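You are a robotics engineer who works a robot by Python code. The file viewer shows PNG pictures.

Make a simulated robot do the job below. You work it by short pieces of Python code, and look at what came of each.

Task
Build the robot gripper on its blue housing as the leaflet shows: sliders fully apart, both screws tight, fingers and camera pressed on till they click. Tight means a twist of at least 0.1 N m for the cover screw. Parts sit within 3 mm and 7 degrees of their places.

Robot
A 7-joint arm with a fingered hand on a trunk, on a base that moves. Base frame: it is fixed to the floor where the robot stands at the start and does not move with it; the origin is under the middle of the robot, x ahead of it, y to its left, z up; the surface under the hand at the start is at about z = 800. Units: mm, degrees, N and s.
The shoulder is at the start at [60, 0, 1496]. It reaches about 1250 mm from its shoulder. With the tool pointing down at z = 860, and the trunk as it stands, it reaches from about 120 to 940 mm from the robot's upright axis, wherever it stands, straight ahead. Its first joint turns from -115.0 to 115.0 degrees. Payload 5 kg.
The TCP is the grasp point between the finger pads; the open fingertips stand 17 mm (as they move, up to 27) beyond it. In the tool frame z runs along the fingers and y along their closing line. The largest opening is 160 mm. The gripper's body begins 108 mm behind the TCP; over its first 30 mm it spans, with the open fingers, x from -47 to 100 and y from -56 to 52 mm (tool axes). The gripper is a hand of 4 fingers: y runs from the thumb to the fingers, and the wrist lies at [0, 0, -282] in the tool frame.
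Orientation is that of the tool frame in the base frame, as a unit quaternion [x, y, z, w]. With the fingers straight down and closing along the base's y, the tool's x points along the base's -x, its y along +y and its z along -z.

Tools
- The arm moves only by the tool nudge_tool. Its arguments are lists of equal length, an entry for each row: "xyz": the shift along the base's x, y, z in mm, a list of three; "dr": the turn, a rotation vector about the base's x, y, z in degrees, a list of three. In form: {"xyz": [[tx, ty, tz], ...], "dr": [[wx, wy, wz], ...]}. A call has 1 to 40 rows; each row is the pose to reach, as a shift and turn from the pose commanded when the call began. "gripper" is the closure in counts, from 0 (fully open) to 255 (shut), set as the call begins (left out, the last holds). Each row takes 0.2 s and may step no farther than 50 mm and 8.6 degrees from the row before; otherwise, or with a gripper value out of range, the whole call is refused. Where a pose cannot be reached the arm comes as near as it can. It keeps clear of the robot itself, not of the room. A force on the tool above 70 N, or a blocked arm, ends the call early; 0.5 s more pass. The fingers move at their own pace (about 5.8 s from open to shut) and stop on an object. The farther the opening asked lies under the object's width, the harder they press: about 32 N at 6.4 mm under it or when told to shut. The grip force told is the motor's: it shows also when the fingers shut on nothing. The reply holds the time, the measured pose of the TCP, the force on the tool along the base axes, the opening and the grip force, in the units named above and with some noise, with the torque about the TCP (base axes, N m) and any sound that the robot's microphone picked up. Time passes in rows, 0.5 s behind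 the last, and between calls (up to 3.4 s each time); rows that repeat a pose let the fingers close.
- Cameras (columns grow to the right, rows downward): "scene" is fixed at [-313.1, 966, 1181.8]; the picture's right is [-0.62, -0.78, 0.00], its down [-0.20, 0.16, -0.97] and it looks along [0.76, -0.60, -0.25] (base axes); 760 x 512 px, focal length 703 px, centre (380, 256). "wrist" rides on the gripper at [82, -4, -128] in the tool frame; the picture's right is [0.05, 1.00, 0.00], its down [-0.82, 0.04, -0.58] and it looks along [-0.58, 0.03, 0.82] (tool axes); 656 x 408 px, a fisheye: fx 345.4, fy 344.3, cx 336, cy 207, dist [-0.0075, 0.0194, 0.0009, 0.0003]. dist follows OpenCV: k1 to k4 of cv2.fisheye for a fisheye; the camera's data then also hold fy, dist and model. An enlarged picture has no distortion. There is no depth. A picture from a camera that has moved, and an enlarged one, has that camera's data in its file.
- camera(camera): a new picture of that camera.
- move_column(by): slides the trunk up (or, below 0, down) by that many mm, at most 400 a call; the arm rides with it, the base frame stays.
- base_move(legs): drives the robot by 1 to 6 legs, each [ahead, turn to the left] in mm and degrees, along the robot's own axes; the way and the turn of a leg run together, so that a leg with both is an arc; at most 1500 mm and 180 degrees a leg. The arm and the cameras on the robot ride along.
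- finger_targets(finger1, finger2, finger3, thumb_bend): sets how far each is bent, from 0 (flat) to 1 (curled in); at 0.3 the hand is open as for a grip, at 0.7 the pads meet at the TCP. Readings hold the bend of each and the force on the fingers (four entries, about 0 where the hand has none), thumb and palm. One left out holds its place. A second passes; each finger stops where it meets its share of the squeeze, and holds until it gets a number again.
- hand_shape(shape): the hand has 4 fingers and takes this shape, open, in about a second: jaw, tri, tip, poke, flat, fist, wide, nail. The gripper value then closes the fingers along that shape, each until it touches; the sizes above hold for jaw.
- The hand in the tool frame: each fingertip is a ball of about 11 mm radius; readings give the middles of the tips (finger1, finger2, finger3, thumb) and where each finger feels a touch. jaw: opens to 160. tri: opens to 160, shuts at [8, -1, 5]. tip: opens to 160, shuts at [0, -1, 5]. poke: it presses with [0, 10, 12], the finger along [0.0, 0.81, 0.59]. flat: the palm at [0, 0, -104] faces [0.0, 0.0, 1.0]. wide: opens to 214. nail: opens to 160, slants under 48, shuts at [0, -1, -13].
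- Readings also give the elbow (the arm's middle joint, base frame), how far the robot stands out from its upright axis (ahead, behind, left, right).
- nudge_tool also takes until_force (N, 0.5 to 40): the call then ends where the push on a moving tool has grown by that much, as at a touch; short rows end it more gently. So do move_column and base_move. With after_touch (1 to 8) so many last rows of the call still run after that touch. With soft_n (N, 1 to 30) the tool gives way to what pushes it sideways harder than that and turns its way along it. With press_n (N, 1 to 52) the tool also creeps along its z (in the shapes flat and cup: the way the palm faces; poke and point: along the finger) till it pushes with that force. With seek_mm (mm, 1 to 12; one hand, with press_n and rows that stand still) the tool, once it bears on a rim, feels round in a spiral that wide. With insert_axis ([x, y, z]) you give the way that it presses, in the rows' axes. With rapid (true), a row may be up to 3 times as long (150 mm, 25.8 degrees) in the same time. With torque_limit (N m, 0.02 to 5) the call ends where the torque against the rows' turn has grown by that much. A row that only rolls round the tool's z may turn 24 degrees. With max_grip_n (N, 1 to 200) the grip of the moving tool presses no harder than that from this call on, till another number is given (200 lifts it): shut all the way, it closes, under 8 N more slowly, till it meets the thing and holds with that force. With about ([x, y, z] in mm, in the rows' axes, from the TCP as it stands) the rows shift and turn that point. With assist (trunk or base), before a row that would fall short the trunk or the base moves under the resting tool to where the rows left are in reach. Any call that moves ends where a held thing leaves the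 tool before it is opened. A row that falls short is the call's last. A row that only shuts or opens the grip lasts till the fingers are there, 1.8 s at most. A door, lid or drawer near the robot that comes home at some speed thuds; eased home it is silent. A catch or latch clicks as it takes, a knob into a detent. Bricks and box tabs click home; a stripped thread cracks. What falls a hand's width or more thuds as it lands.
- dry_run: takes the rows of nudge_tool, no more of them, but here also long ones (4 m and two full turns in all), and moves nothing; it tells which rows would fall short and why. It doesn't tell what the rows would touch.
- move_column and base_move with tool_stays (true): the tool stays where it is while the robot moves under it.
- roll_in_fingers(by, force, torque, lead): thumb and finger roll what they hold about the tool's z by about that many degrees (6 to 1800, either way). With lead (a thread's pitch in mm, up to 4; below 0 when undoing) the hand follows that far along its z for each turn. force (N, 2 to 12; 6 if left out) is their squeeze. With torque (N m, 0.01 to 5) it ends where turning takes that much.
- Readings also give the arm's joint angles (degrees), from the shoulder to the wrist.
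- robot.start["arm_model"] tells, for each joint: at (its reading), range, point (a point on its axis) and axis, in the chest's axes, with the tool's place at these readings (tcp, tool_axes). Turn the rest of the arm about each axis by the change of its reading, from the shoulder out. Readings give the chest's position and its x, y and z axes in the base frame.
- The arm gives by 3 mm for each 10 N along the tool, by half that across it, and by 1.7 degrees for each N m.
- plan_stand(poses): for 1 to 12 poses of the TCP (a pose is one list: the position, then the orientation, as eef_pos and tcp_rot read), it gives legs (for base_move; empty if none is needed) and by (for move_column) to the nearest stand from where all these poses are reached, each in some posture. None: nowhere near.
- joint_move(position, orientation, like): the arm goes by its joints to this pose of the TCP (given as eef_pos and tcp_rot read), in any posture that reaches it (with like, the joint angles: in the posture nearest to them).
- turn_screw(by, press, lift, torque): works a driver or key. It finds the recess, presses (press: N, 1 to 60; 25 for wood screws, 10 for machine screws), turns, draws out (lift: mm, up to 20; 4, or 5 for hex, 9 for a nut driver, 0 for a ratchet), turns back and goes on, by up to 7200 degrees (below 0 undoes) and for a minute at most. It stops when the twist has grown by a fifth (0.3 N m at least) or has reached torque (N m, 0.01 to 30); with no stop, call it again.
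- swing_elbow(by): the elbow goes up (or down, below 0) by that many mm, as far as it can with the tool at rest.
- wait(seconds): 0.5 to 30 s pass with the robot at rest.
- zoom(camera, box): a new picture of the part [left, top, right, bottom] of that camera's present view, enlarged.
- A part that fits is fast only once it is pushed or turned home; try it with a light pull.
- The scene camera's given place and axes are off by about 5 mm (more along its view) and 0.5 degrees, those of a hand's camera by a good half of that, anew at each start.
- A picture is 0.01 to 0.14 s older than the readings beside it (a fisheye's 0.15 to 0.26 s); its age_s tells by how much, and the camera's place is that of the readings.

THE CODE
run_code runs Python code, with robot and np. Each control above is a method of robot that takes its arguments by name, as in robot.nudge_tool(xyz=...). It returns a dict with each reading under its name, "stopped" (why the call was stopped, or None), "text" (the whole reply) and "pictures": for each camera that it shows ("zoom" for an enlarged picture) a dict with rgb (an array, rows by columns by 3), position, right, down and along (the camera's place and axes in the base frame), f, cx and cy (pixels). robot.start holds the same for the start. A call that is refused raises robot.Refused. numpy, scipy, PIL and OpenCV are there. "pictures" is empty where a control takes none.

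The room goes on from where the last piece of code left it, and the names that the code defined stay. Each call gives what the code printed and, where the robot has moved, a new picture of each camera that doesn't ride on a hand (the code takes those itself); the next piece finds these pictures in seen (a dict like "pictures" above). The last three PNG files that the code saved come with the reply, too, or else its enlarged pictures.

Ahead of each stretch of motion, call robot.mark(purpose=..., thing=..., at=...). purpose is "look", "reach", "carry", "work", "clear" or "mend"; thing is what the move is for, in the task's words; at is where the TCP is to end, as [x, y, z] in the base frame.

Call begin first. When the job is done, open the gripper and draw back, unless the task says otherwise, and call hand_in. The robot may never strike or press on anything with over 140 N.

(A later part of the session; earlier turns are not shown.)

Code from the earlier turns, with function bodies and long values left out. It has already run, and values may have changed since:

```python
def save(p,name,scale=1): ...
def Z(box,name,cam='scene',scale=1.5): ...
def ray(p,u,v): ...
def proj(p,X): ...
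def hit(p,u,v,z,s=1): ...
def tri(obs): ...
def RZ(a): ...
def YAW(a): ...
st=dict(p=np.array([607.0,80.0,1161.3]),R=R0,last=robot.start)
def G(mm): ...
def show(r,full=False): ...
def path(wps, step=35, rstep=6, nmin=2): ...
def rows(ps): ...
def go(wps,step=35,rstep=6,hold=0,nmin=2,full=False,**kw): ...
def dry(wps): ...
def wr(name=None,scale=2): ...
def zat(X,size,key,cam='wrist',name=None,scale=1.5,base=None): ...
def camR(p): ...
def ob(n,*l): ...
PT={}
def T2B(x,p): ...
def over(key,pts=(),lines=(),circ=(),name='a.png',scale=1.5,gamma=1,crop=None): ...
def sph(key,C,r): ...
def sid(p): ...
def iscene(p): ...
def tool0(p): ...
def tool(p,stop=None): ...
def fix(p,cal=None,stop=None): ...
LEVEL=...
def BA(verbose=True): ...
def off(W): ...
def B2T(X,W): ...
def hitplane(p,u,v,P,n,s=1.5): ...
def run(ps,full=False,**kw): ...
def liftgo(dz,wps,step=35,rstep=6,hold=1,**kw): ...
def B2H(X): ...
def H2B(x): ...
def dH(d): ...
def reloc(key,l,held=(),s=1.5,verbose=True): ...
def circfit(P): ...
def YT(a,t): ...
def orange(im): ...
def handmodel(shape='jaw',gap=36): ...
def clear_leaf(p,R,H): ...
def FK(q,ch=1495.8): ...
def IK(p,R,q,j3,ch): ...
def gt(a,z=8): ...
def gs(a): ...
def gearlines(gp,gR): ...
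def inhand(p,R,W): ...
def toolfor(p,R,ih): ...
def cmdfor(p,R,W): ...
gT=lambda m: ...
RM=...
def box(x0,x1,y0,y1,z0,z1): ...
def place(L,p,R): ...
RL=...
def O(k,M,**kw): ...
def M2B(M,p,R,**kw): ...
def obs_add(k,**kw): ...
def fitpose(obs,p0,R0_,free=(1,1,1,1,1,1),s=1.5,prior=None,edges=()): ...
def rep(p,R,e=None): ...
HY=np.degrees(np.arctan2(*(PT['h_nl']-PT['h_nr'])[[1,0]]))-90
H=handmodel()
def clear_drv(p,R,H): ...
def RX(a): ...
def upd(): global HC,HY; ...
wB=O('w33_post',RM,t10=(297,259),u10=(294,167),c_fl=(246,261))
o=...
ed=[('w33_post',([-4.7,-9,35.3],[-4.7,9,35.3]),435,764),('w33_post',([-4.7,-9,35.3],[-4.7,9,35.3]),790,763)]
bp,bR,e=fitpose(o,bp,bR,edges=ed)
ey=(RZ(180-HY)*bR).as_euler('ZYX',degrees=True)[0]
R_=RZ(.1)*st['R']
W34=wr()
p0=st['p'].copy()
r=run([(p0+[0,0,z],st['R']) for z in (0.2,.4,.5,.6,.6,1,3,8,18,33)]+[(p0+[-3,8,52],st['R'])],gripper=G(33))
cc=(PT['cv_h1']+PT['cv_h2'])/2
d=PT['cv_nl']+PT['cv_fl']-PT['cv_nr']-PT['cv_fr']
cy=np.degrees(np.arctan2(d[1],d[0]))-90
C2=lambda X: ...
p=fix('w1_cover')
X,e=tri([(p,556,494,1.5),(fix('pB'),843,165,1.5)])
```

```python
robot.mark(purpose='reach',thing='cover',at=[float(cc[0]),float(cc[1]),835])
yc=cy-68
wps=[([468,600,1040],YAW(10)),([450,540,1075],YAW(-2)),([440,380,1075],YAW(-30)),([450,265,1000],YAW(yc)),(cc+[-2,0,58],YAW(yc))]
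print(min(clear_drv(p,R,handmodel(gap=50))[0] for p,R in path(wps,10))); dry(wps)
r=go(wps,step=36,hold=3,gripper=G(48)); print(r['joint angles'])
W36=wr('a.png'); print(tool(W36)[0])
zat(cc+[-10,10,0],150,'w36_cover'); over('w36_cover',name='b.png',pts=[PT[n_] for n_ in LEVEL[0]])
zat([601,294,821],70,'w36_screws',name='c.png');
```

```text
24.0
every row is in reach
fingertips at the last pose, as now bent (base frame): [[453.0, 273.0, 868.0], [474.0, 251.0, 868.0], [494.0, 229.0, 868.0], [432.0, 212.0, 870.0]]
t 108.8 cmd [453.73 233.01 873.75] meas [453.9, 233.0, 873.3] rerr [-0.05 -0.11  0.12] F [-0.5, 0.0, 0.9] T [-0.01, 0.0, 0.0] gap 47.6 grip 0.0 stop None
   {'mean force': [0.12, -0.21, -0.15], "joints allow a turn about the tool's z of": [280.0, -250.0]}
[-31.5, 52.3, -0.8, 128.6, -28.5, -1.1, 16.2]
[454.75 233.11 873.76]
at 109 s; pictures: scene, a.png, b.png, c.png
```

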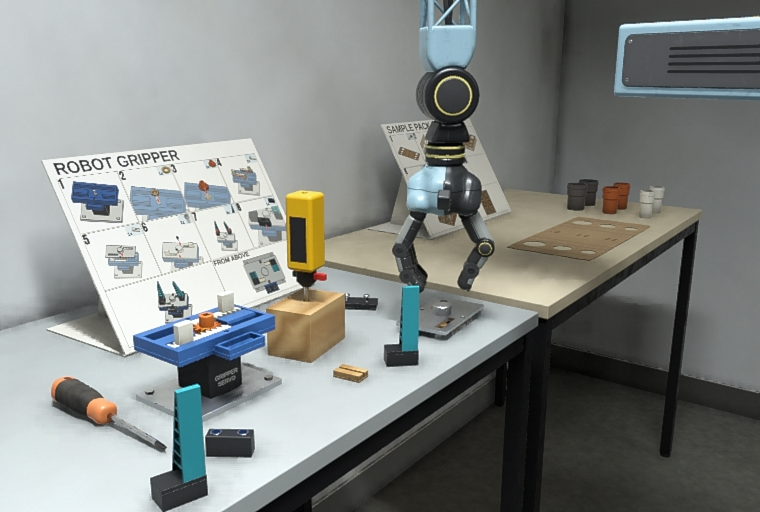

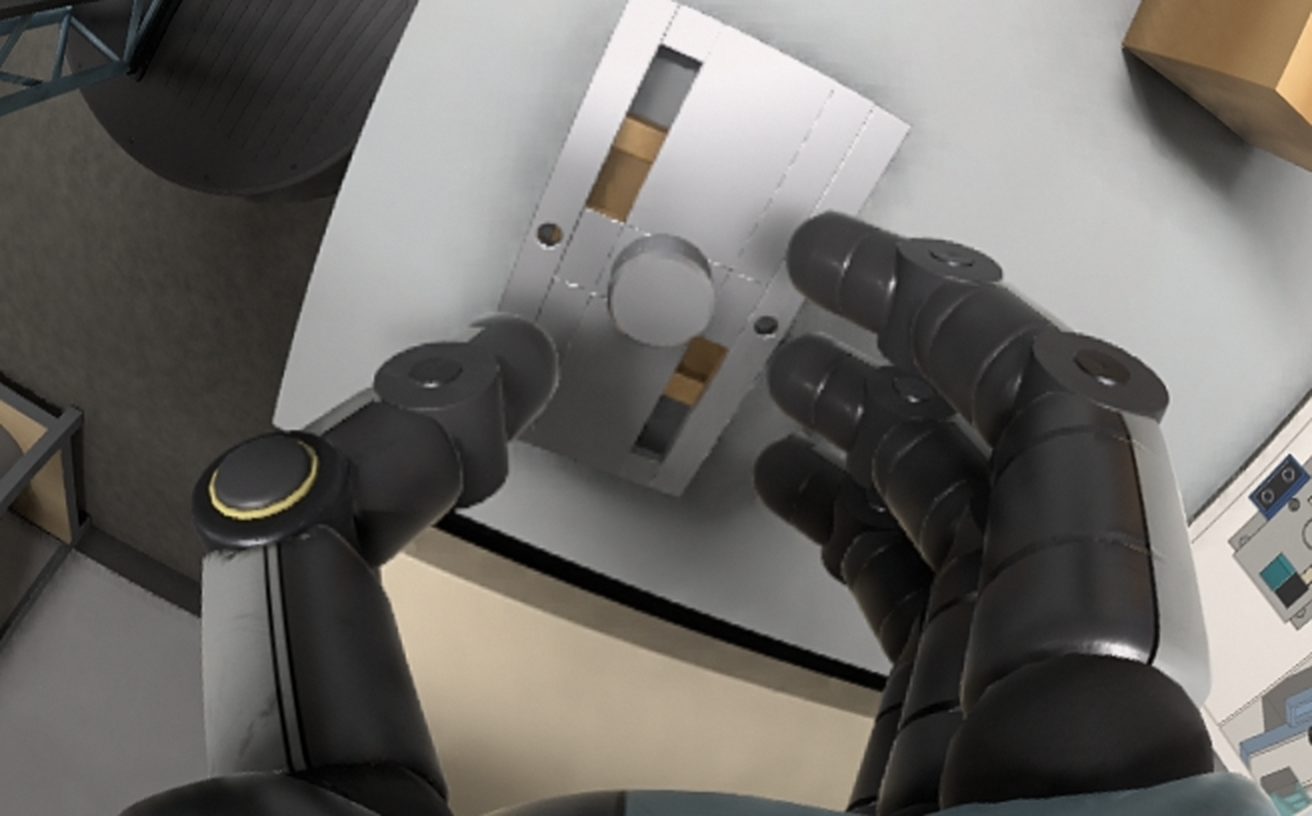

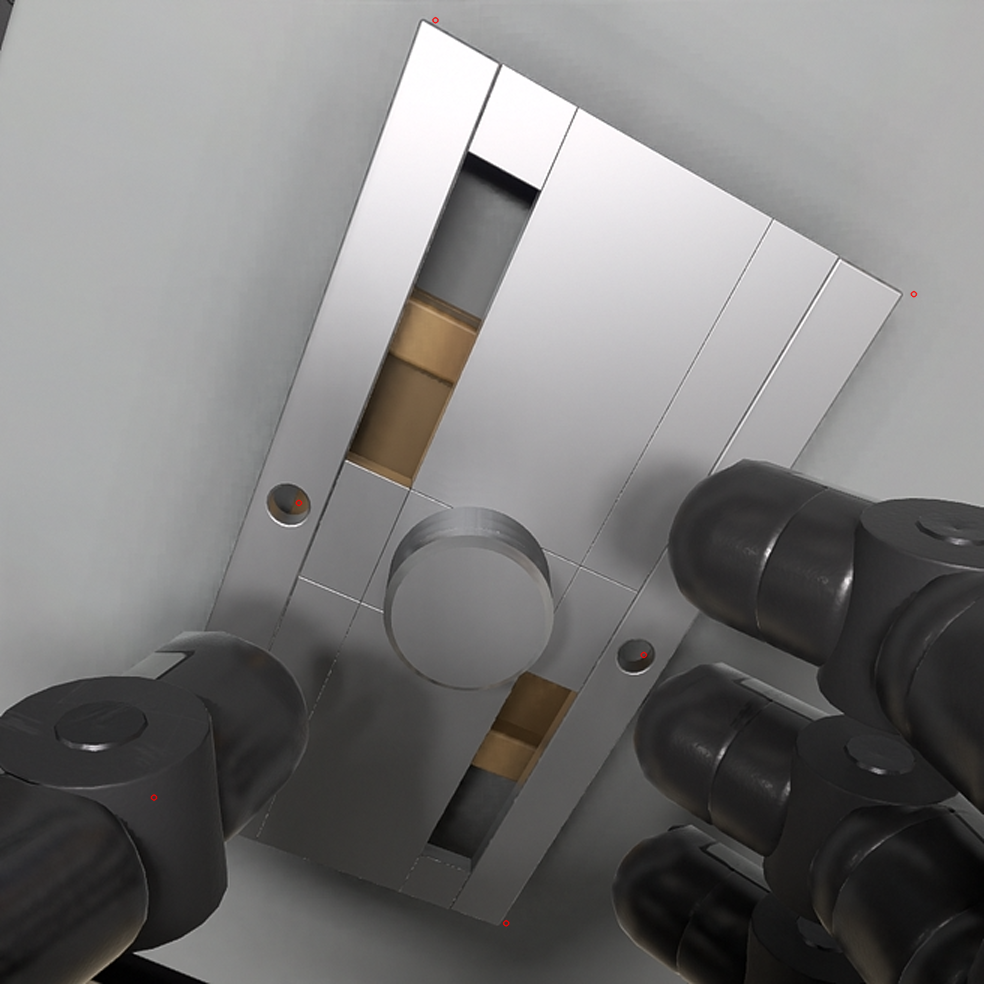

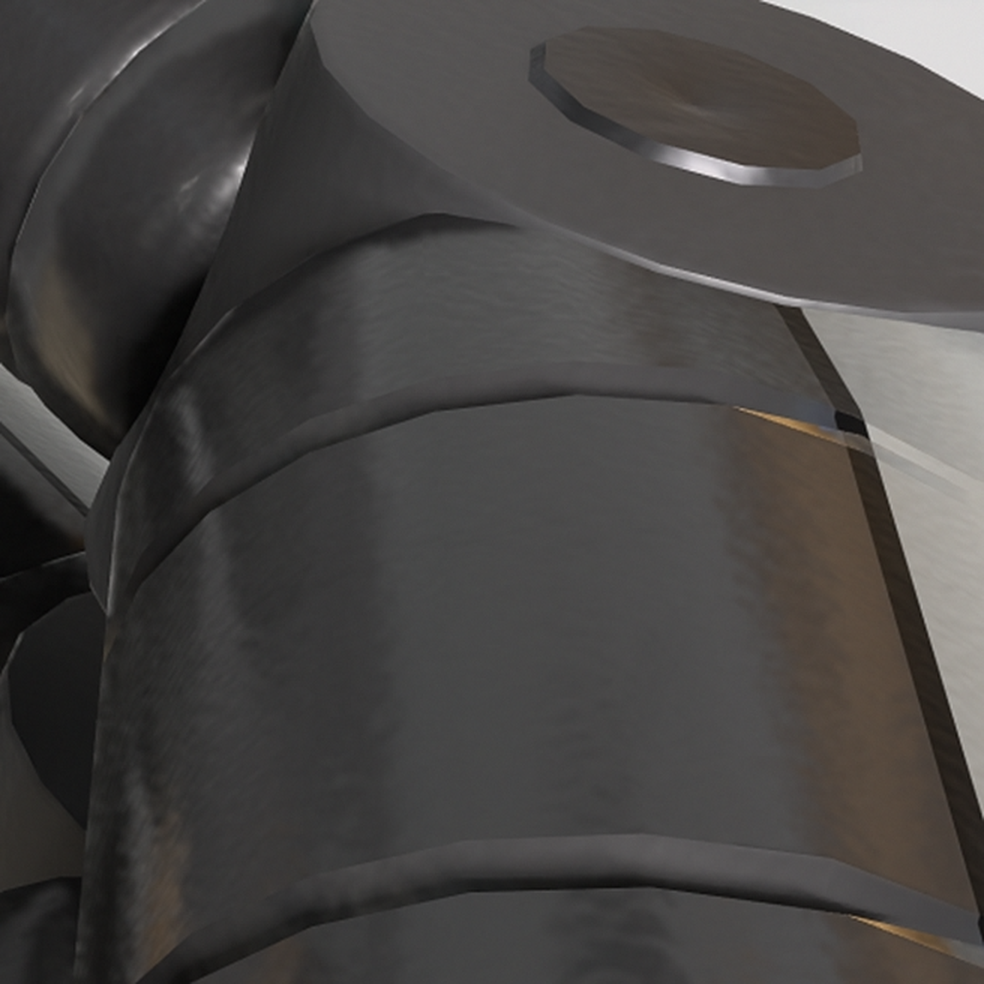

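```python
obs_add('w36_cover',cv_h1=(289,505),cv_h2=(636,656),cv_nl=(422,19),cv_fl=(903,294),cv_fr=(499,926))
obs_add('s35_cover',cv_h1=(812,463),cv_h2=(384,383),cv_nl=(636,626),cv_fl=(107,522),cv_fr=(562,248),cv_nr=(1048,333))
BA(LEVEL[0]); upd()
cc=(PT['cv_h1']+PT['cv_h2'])/2; d=PT['cv_nl']+PT['cv_fl']-PT['cv_nr']-PT['cv_fr']; cy=np.degrees(np.arctan2(d[1],d[0]))-90; print(cc,cy,tool(W36)[0])
p=fix('w36_cover')
print([C2(hit(p,u,v,cc[2],1.5)) for u,v in [(469,151),(541,191),(411,488),(345,461),(575,692),(524,671),(470,872),(420,855)]])
print('knob',[C2(hit(p,u,v,cc[2]+13,1.5)) for u,v in [(383,612),(554,612)]])
R=YAW(yc); pt=cc+[0,0,18.5]-R.apply([0,0,0])
a,b=cmdfor(pt,R,W36)
ps=[(a+[0,0,z],st['R']) for z in (35,28,21,15,10,7,5,3.5,2.3,1.2,0.3,-.5)]
r=run(ps,until_force=2,gripper=G(38)); print(r['finger forces'],r['fingertips'])
W37=wr(); print(tool(W37)[0])
zat(cc+[0,0,8],110,'w37_cover',name='a.png'); zat(cc+[0,0,8],120,'s37_cover',cam='scene',name='b.png');
```

```text
cost 83.4 {'scene': array([-0.71, -2.68, -7.61, -0.01, -0.2 , -0.15]), 'wrist': array([ 1.86,  0.18, -1.73,  0.18,  0.06, -0.25])} sd [1.34 1.56 1.17 0.09 0.08 0.09 0.37 0.43 0.61 0.09 0.07 0.06]
 stop [ 333.1  643.7 1053.1] [ 0.89 -0.58  0.38 -0.04 -0.04  0.3 ]
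 stop [ 581.1  374.2 1000.3] [-0.71 -0.47 -0.15 -0.01 -0.01  0.08]
cv_h1 [421.7  220.05 816.35] [('pW', 0.2), ('pB', 0.07), ('w1_cover', 0.06), ('w36_cover', 0.05), ('s35_cover', 0.21)]
cv_h2 [487.85 245.65 816.31] [('pW', 0.2), ('pB', 0.49), ('w1_cover', 0.07), ('w36_cover', 0.05), ('s35_cover', 0.12)]
cv_nl [388.9  287.29 816.41] [('pW', 0.17), ('pB', 0.35), ('w1_cover', 0.2), ('w36_cover', 0.07), ('s35_cover', 0.29)]
cv_fl [466.84 317.53 816.09] [('pW', 0.19), ('pB', 0.86), ('w1_cover', 0.16), ('w36_cover', 0.07), ('s35_cover', 0.28)]
cv_fr [520.71 178.43 816.24] [('pW', 0.32), ('pB', 0.6), ('w1_cover', 0.13), ('w36_cover', 0.07), ('s35_cover', 0.18)]
cv_nr [442.74 148.36 816.22] [('pB', 0.25), ('w1_cover', 0.14), ('s35_cover', 0.27)]
[446.19 634.75 889.91] 15.094825873248084
[454.77 232.85 816.33] 21.17650498720674 [455.17 233.6  873.45]
[array([-29.16,  62.92,   0.  ]), array([-17.09,  62.83,   0.  ]), array([-17.  ,  12.05,   0.  ]), array([-29.24,  11.57,   0.  ]), array([ 28.54, -12.1 ,   0.  ]), array([ 17.29, -12.19,   0.  ]), array([ 28.99, -62.8 ,   0.  ]), array([ 16.99, -63.11,   0.  ])]
knob [array([-13.88,  -6.03,  13.  ]), array([13.33,  6.8 , 13.  ])]
t 111.8 cmd [453.33 232.25 834.64] meas [454.0, 232.1, 834.8] rerr [-0.05 -0.11  0.12] F [0.7, -0.5, 0.0] T [0.01, -0.03, 0.01] gap 38.8 grip 0.0 stop None
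   {"joints allow a turn about the tool's z of": [280.0, -260.0]}
[0.0, 0.0, 0.0, 0.1, 0.0, 0.1] [[29.4, 29.6, 6.3], [0.3, 29.7, 6.5], [-30.9, 31.3, 5.8], [0.3, -32.2, 3.8]]
[456.11 233.16 835.4 ]
at 112 s; pictures: scene, a.png, b.png
```

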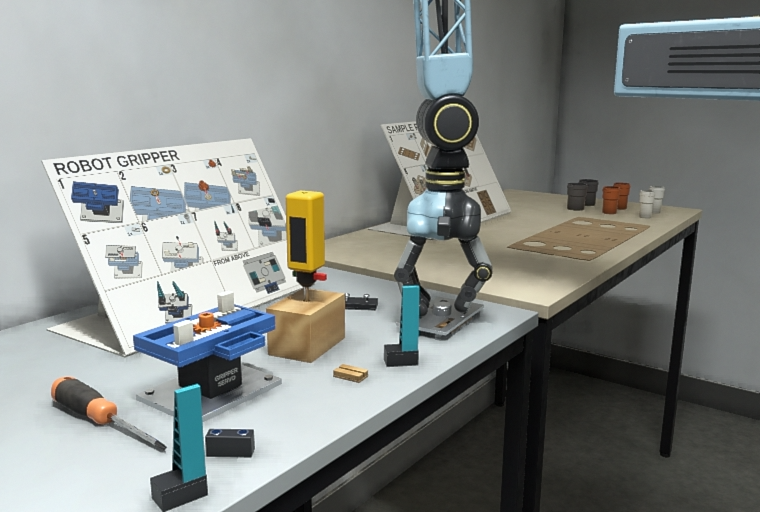

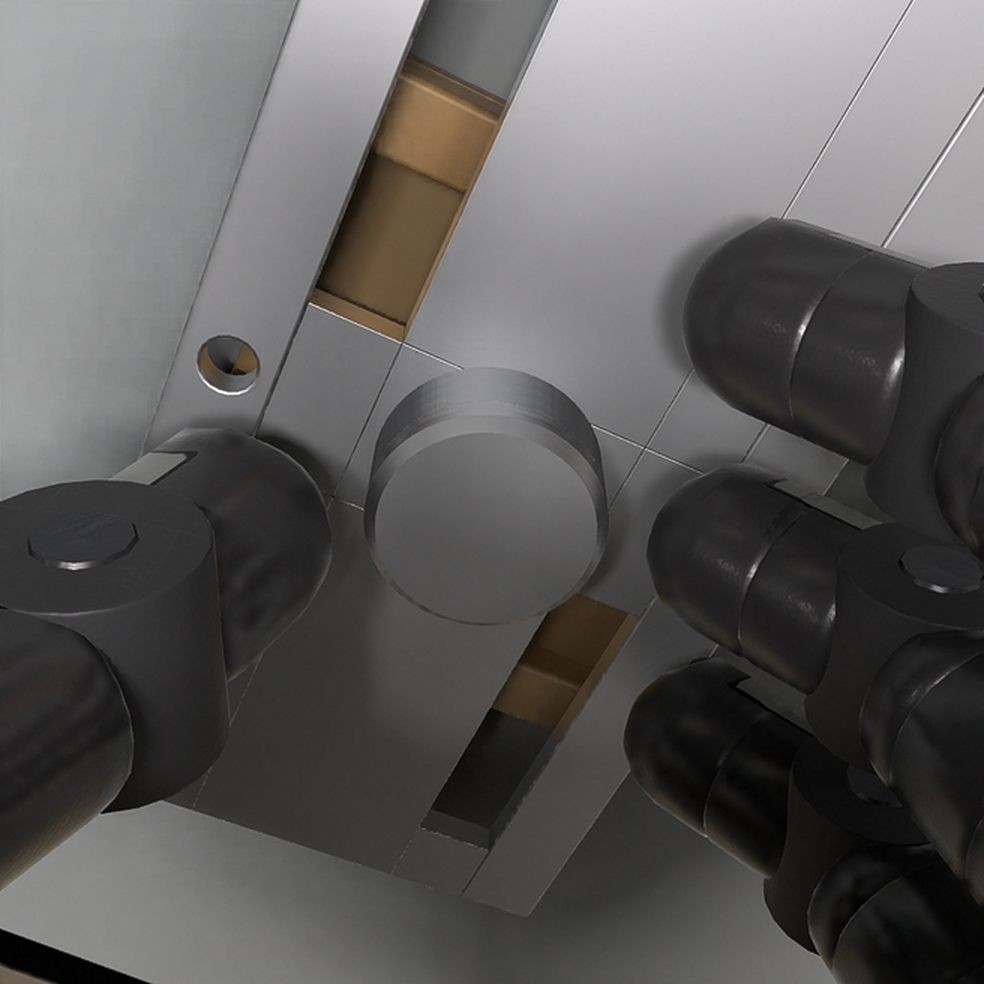

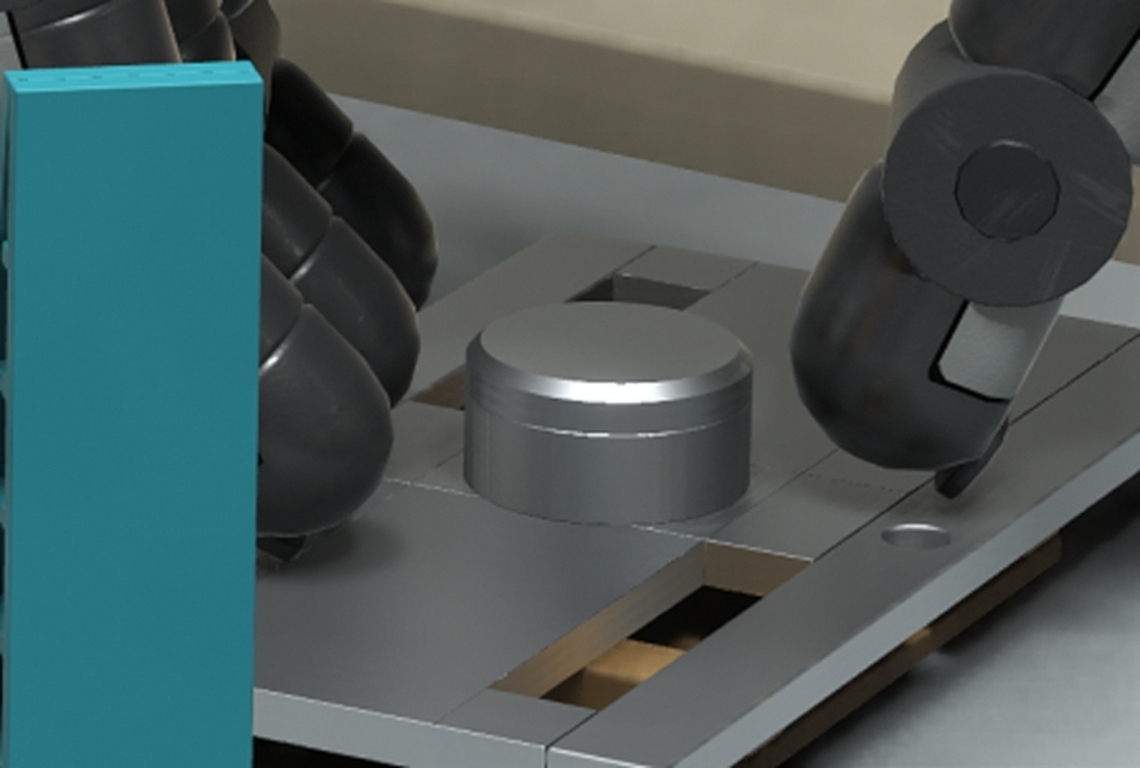

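```python
C2B=lambda x: cc+RZ(cy).apply(x)
reloc('w37_cover',[('cv_h1',228,365),('cv_fr',528,916),(C2B([-17,12,0]),402,343),(C2B([-29.1,12,0]),310,303),(C2B([29,-12,0]),638,616),(C2B([17,-63,0]),420,829)])
e=B2T(cc+[0,0,13],W37); print(e)
d=st['R'].apply([e[0]*.8,0.0,0.5])
r=run([(st['p']+d,st['R'])]*8,gripper=255,max_grip_n=25); print(r['finger forces'],r['fingertips'])
W38=wr(); print(tool(W38)[0])
zat(cc+[0,0,8],110,'w38_cover',name='a.png'); zat(cc+[0,0,8],170,'s38_cover',cam='scene',name='b.png');
```

```text
reloc [-0.01 -1.16  1.39  0.01 -0.05 -0.13] res [0.04 0.17 0.08 0.07 0.21 0.29] tool [456.1  232.   836.79] cmd-tool [-2.77  0.25 -2.15]
[ 1.56 -0.39  7.45]
t 113.9 cmd [452.47 233.17 834.14] meas [454.0, 232.9, 833.9] rerr [-0.05 -0.11  0.12] F [0.2, 0.3, 0.4] T [0.03, -0.02, 0.02] gap 16.2 grip 25.3 stop None
   {'mean force': [-0.11, -0.19, 0.63], 'touch': [None, [0.1, 16.6, 8.1], None, [1.4, -13.1, 5.0]], "joints allow a turn about the tool's z of": [280.0, -260.0]}
[0.0, 6.6, 0.1, 0.0, 6.3, 0.0] [[30.6, 6.2, 5.4], [-0.6, 25.3, 5.8], [-30.5, 3.9, 4.7], [-0.1, -24.3, 3.1]]
[455.68 233.02 833.02]
at 114 s; pictures: scene, a.png, b.png
```

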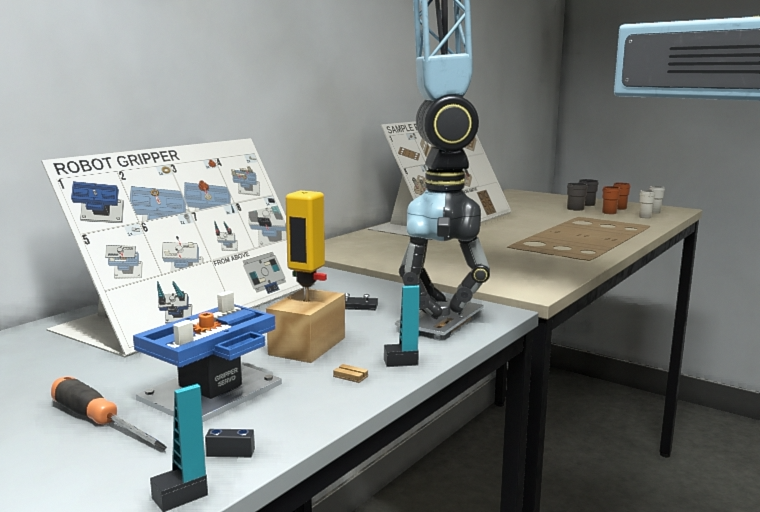

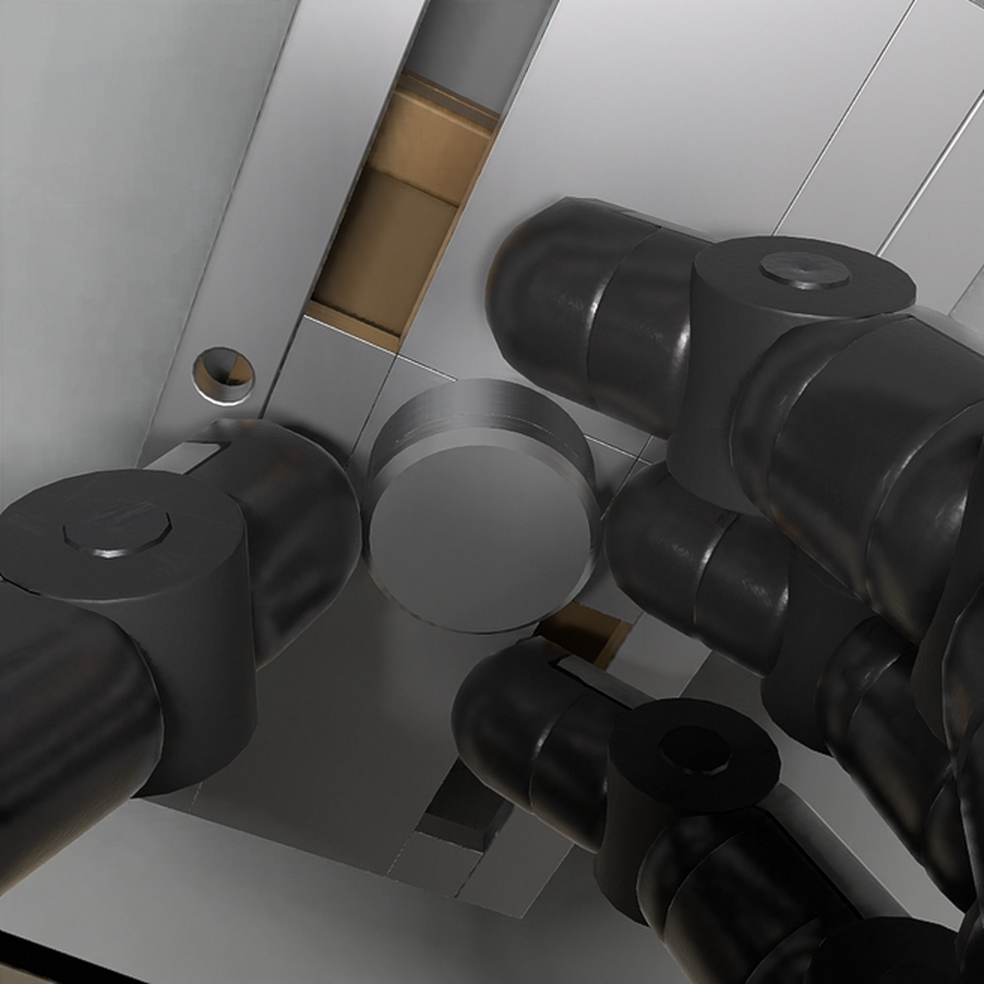

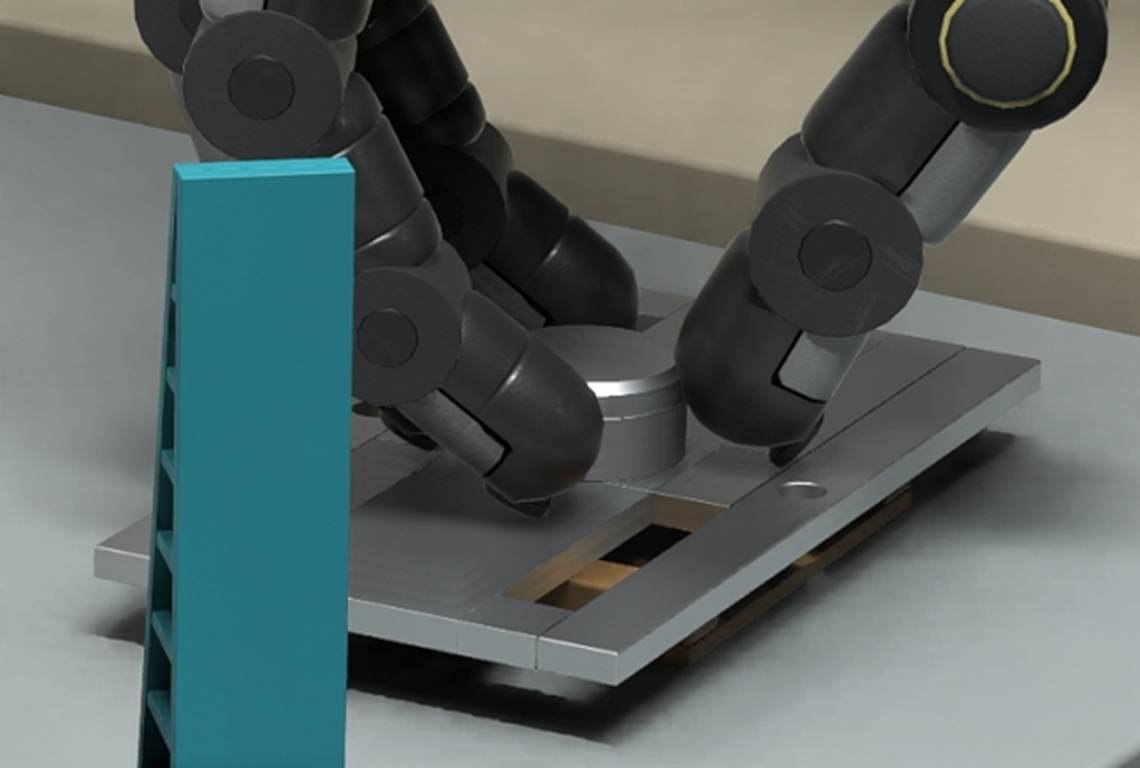

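```python
robot.mark(purpose='carry',thing='cover',at=[float(x) for x in H2B([0,0,23])])
p0=st['p'].copy()
r=run([(p0+[0,0,z],st['R']) for z in (0,0,0,0.5,2,5,10,15,18)]); print(r['finger forces'],r['fingertips'])
W39=wr(); print(tool(W39)[0])
zat(cc+[0,0,26],130,'w39_cover',name='a.png'); zat(cc+[0,0,20],170,'s39_cover',cam='scene',name='b.png');
```

```text
t 116.0 cmd [452.47 233.17 852.14] meas [454.1, 232.0, 850.7] rerr [-0.15 -0.06  0.12] F [-0.5, -0.1, -2.0] T [0.0, 0.02, 0.0] gap 12.1 grip 25.0 stop None
   {'touch': [None, [0.1, 20.5, 7.6], None, [1.1, -10.1, 5.3]], "joints allow a turn about the tool's z of": [280.0, -260.0]}
[0.0, 14.6, 0.0, 0.0, 14.4, 0.0] [[29.8, -3.3, 1.2], [-0.3, 27.8, 6.8], [-30.0, -6.4, 0.6], [0.3, -18.6, 2.5]]
[454.78 231.92 852.09]
at 116 s; pictures: scene, a.png, b.png
```

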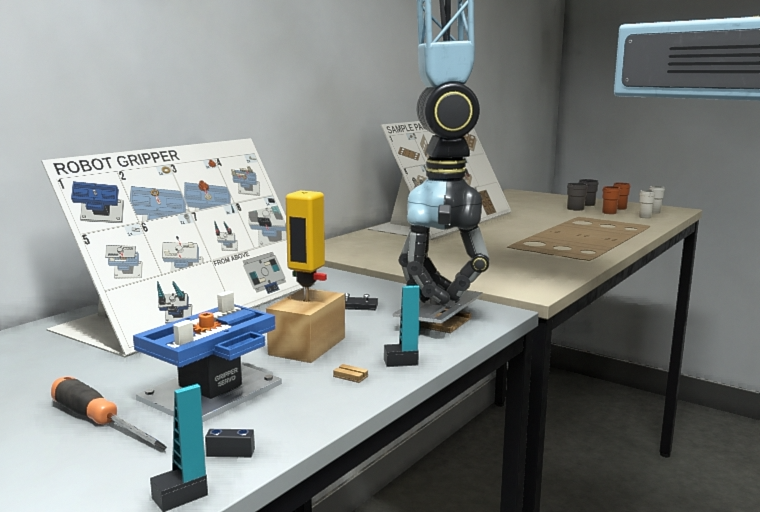

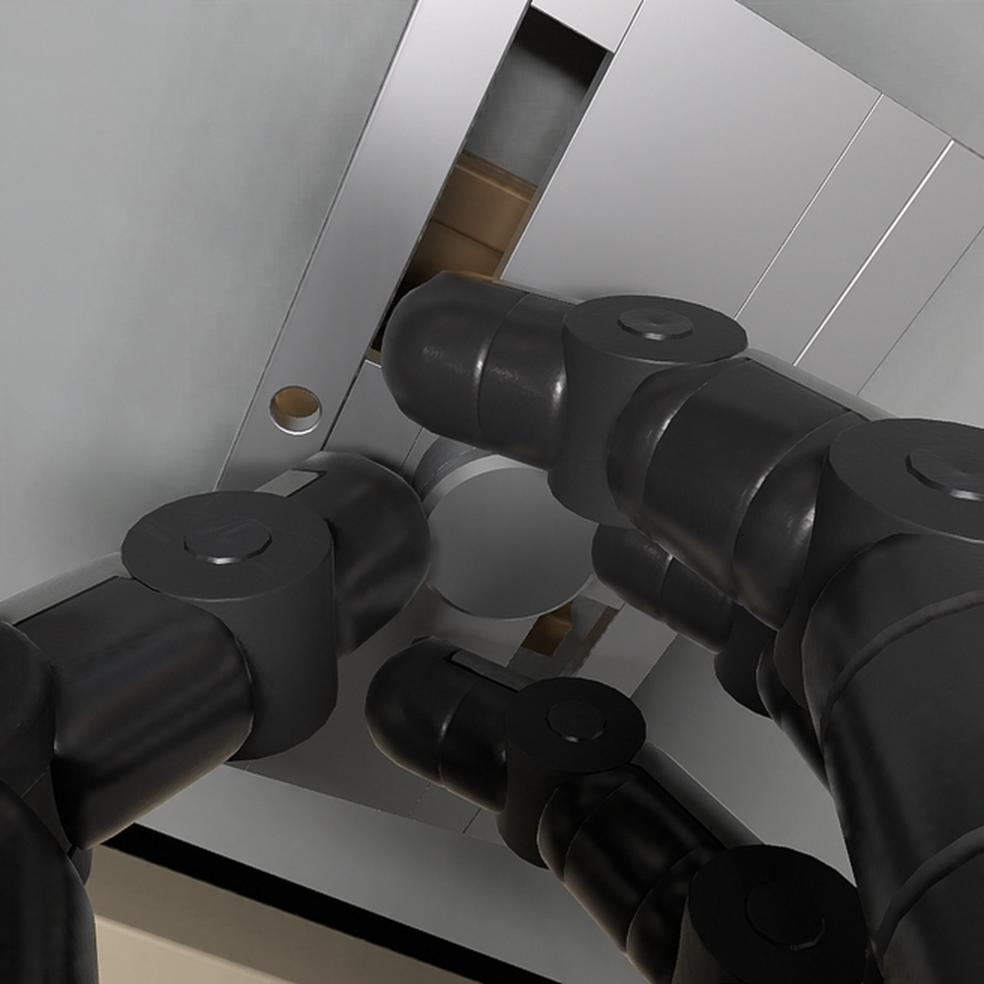

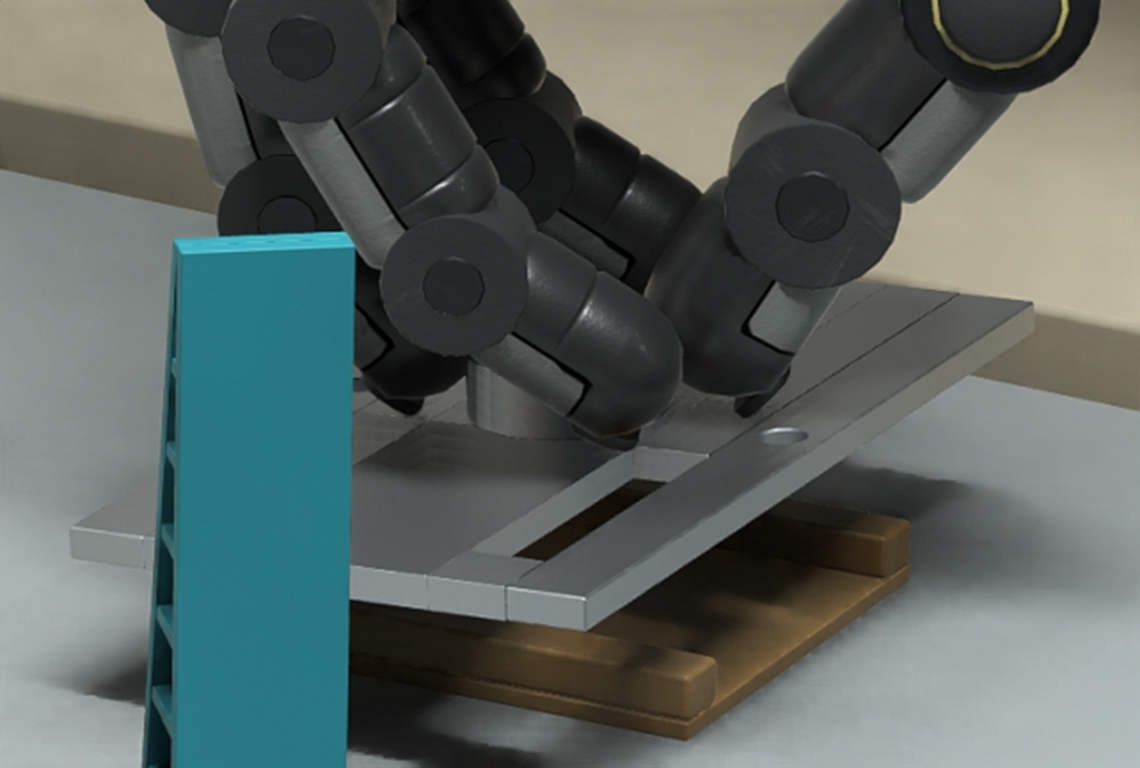

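```python
CM=dict(h1=[-35.5,0,0],h2=[35.5,0,0],nl=[-41.8,74.6,0],fl=[41.8,74.6,0],fr=[41.8,-74.6,0],nr=[-41.8,-74.6,0],s_no=[-29.1,62.9,0],s_ni=[-17.05,62.9,0],s_no2=[-29.1,12,0],s_ni2=[-17.05,12,0],s_fo2=[29.1,-12,0],s_fi=[17.05,-62.9,0],s_fo=[29.1,-62.9,0])
a_=np.radians(np.arange(0,361,20))
CL=box(-41.9,41.9,-74.7,74.7,-4,0)+box(-29.1,-17.05,12,62.9,0,0)+box(17.05,29.1,-62.9,-12,0,0)+[np.c_[s_*35.5+3.3*np.cos(a_),3.3*np.sin(a_),0*a_] for s_ in (-1,1)]
o=O('w39_cover',CM,h1=(296,410),s_no=(531,6),s_ni=(614,53),s_no2=(363,361),s_fo2=(619,609))+O('s39_cover',CM,h1=(785,436),nl=(587,597),fl=(70,527),nr=(1034,302),s_no2=(711,456),s_ni2=(634,448))
cp,cR,e=fitpose(o,cc+[0,0,18],RZ(cy)); print(cp,cR.as_euler('ZYX',degrees=True),e)
ih=inhand(cp,cR,W39); print(ih[0])
pt,Rt=toolfor(H2B([0,0,39]),RZ(HY),ih); pt,Rt=cmdfor(pt,Rt,W39)
wps=[([445,245,940],st['R']),([385,350,975],st['R']),([358,460,978],Rt),([372,570,975],Rt),(pt+[-12,-6,18],Rt),(pt,Rt)]
c=min(clear_drv(p,R,H)[0] for p,R in path(wps,10)); print(c); assert c>10
r=go(wps,step=24,hold=4); print(r['finger forces'],r['fingertips'],r['joint angles'])
W40=wr('c.png'); print(tool(W40)[0])
zat(H2B([-15,25,20]),140,'w40',name='a.png'); zat(H2B([0,0,20]),200,'s40',cam='scene',name='b.png');
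```

```text
[458.53 234.99 833.46] [19.38  3.74 -1.18] [0.09 0.08 0.23 0.69 0.02 0.11 0.27 0.48 0.12 0.22 0.34]
[-0.2   4.78 18.64]
27.8
t 121.9 cmd [438.85 632.53 947.21] meas [438.3, 631.1, 947.7] rerr [ 0.1  -0.04  0.13] F [0.2, -0.4, -2.2] T [0.01, -0.02, -0.02] gap 8.2 grip 24.9 stop None
   {'mean force': [0.1, 0.02, -1.76], 'touch': [None, [-0.2, 19.0, 7.4], None, [1.1, -11.7, 7.1]], "joints allow a turn about the tool's z of": [190.0, -240.0]}
[0.0, 15.3, 0.1, 0.2, 14.8, 0.0] [[30.2, -5.2, 1.0], [0.6, 26.1, 7.8], [-29.4, -8.2, 0.9], [0.0, -20.5, 3.7]] [-54.8, 55.5, 7.0, 92.3, -15.3, 29.6, 32.8]
[440.44 631.77 946.76]
at 122 s; pictures: scene, c.png, a.png, b.png
```

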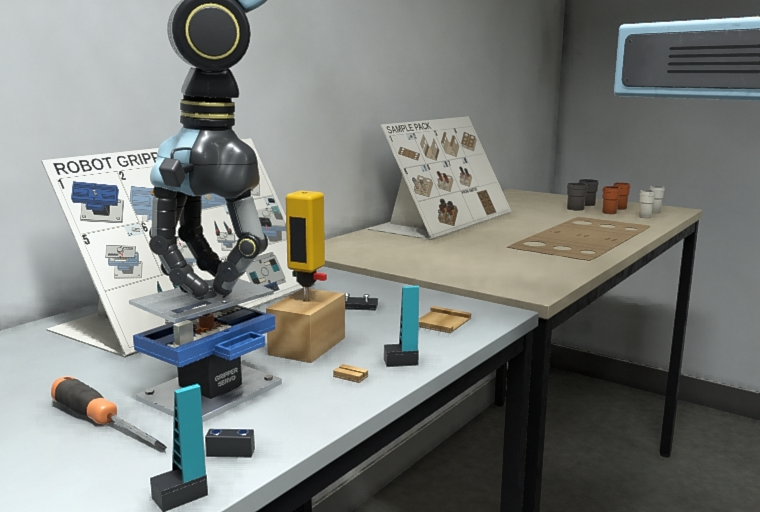

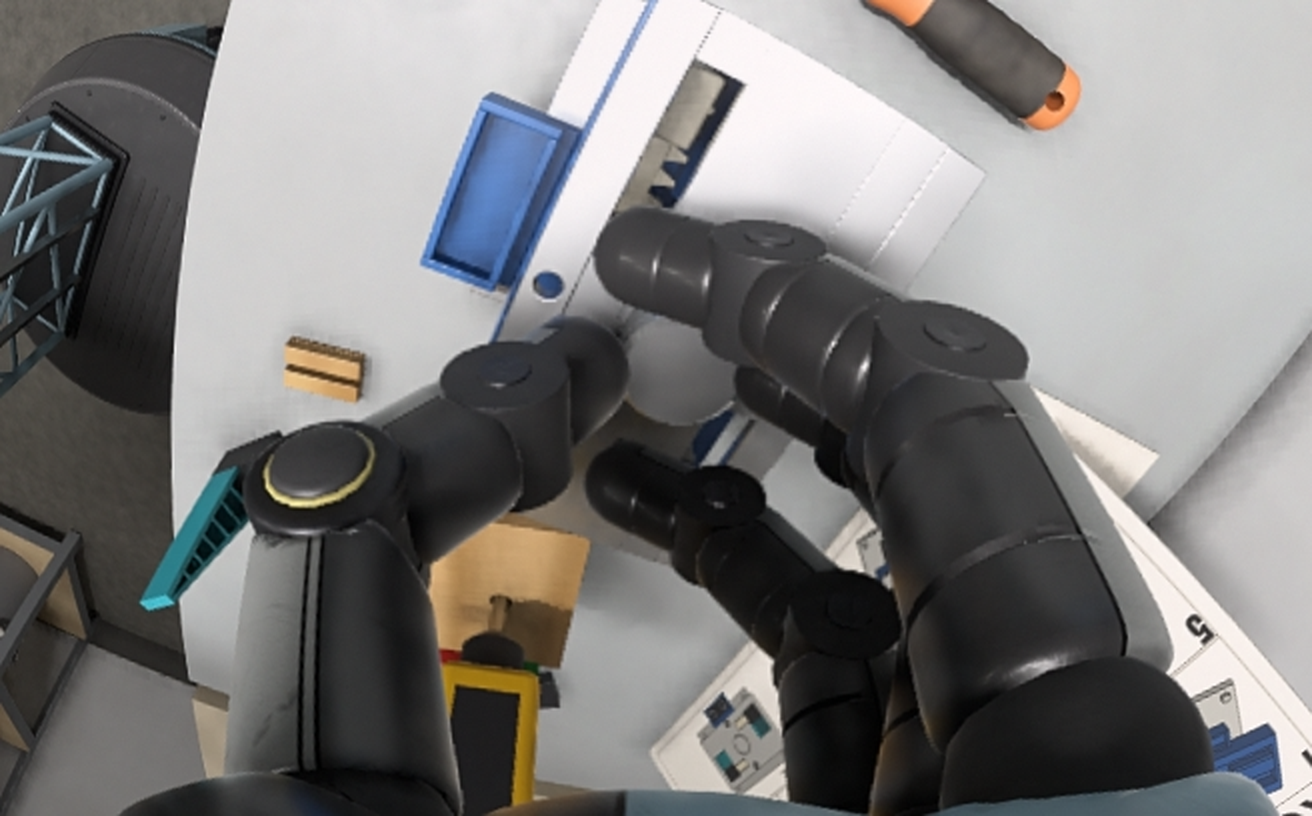

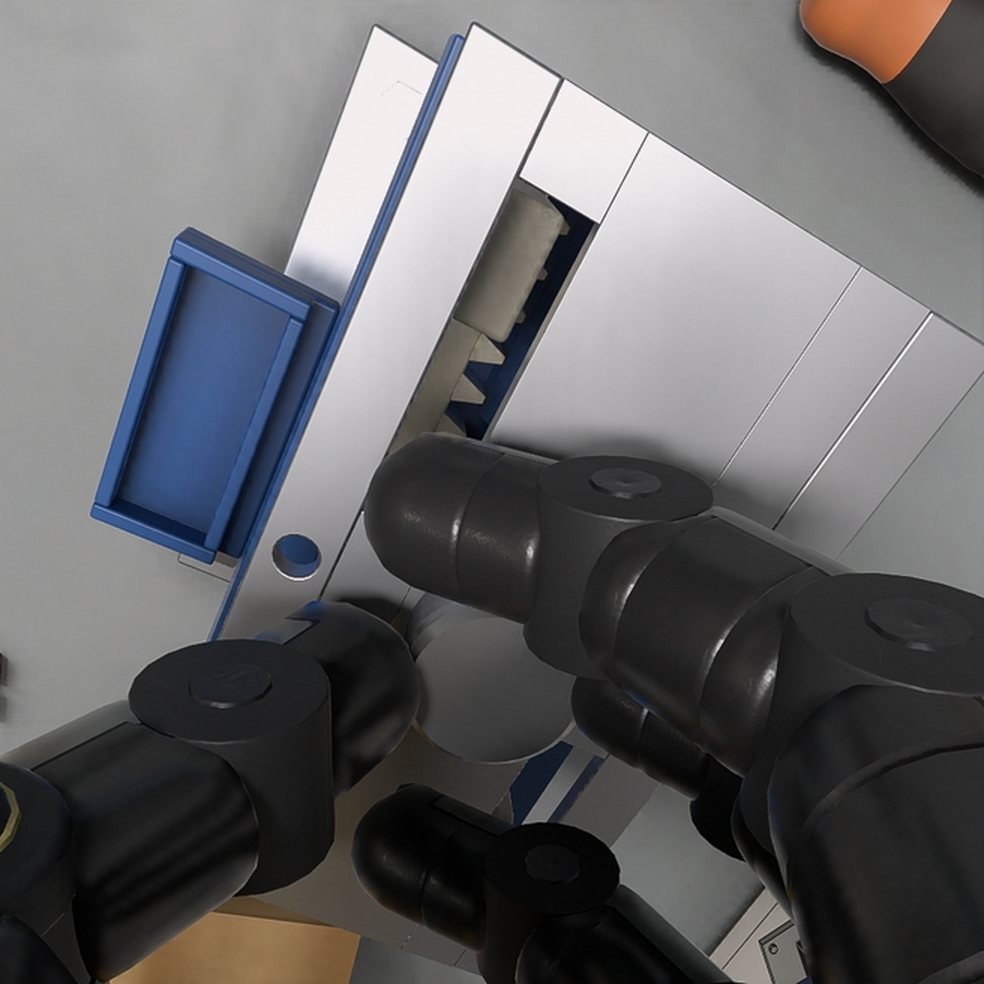

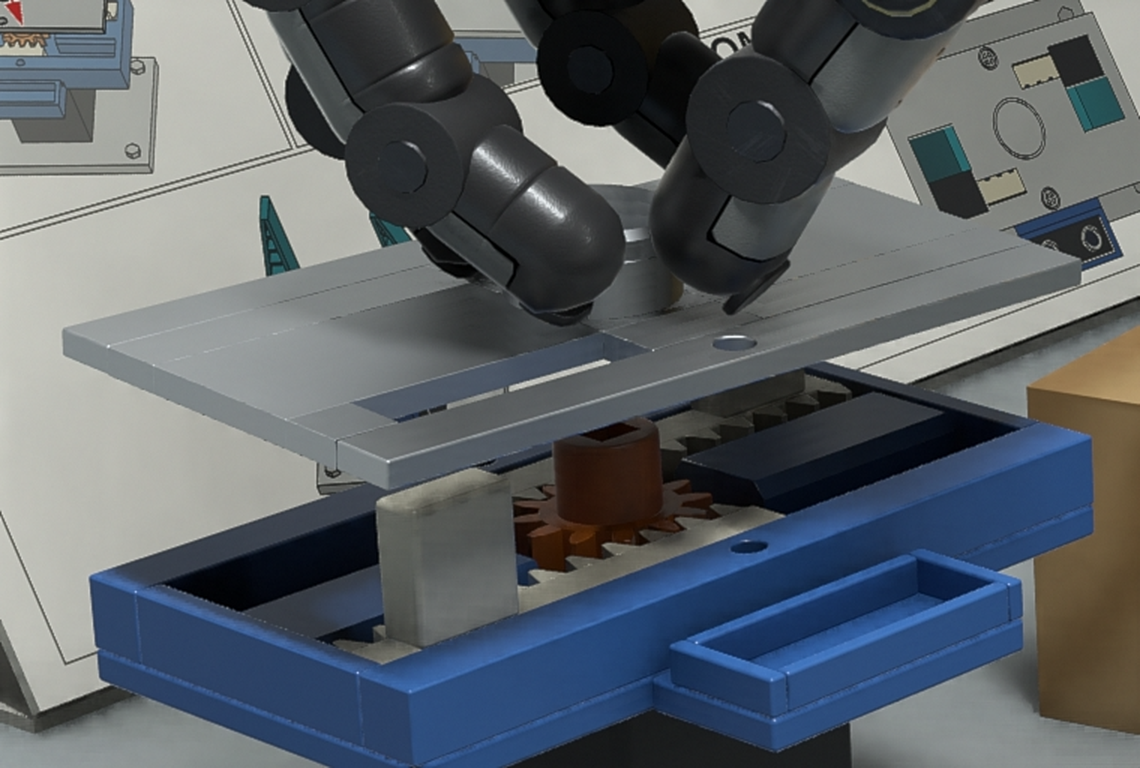

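```python
zat([500,480,870],110,'w40_bl'); over('w40_bl',name='c.png',pts=[PT[n_] for n_ in ('bl_tfl','bl_hole','bl_tfr')])
reloc('w40',[('pk_nl',173,239),('pk_nr',88,516),('bl_tfl',361,935),('h_nl',455,36)])
o=O('w40',CM,h1=(297,557),s_no=(520,178),s_ni=(598,223),nl=(472,22),s_fo2=(608,755))+O('s40',CM,h1=(734,343),nl=(388,462),fl=(61,329),nr=(1081,259),s_no2=(655,350),s_ni2=(603,333),s_ni=(352,403),s_no=(403,423))
cp,cR,e=fitpose(o,H2B([0,0,39]),RZ(HY)); rep(cp,cR,e)
a,b,e=fitpose(o[5:],cp,cR); rep(a,b,e)
ih=inhand(cp,cR,W40); print(ih[0])
print(proj(fix('s40'),[PT['h_near'],PT['h_nl'],PT['h_nr'],PT['h_fl']])*1.5)
```

```text
reloc [-0.06  1.01  0.52  0.06  0.14 -0.09] res [0.33 0.48 0.21 0.1 ] tool [440.39 632.78 947.28] cmd-tool [-1.53 -0.24 -0.07]
[-0.74  1.71 38.3 ] [ 0.17 -3.25  1.91] [0.25 0.42 0.16 0.35 0.88 0.23 0.31 0.3  0.48 0.64 0.06 0.27 0.61]
[-3.27  3.44 39.44] [ 0.22 -3.48  1.86] [0.19 0.45 0.07 0.04 0.35 0.21 0.14 0.43]
[-0.12  4.4  19.43]
[[ 749.5   545.18]
 [ 410.19  690.35]
 [1091.31  435.57]
 [  89.79  575.98]]
at 122 s; pictures: c.png
```

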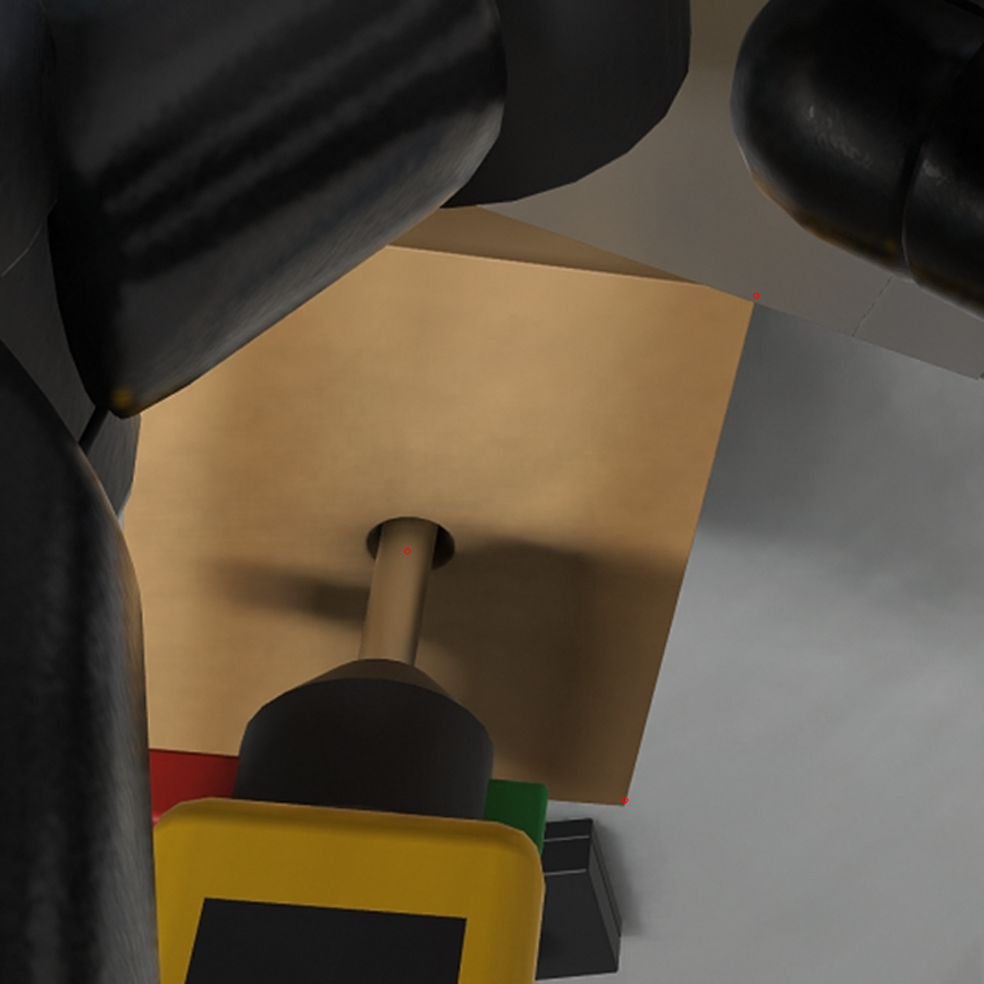

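```python
reloc('w40',[('pk_nl',173,239),('pk_nr',88,516),('h_nl',455,36),('w40_bl','bl_hole',411,544),('w40_bl','bl_tfr',624,805)])
cp,cR,e=fitpose(o[:4]+o[5:],H2B([0,0,39]),RZ(HY)); rep(cp,cR,e); ih=inhand(cp,cR,W40)
pt,Rt=toolfor(H2B([0,0,30]),RZ(HY),ih)
r=go([cmdfor(pt,Rt,W40)],step=4,rstep=1.5,hold=3); print(r['fingertips'])
W41=wr(); print(tool(W41)[0])
zat(H2B([-25,30,15]),130,'w41',name='a.png'); zat(H2B([0,0,15]),200,'s41',cam='scene',name='b.png');
```

```text
reloc [ 0.03  1.14  1.32  0.02  0.21 -0.11] res [0.41 0.23 0.08 0.88 0.72] tool [440.47 632.91 948.08] cmd-tool [-1.62 -0.38 -0.87]
[-0.8   1.46 38.46] [-0.14 -3.46  1.73] [0.31 0.46 0.38 0.36 0.15 0.08 0.35 0.13 0.58 0.1  0.31 0.7 ]
t 123.7 cmd [441.02 632.21 939.07] meas [440.8, 632.2, 938.3] rerr [-0.11  0.04  0.07] F [-0.3, 0.8, -2.6] T [0.01, 0.05, -0.01] gap 7.0 grip 25.1 stop None
   {'mean force': [-0.25, 0.11, -1.81], 'touch': [None, [-0.8, 19.1, 8.2], None, [2.0, -11.5, 7.3]], "joints allow a turn about the tool's z of": [190.0, -230.0]}
[[30.2, -5.2, 1.0], [0.6, 26.1, 7.8], [-29.9, -8.6, 0.6], [0.0, -20.5, 3.7]]
[440.89 632.84 939.46]
at 124 s; pictures: scene, a.png, b.png
```

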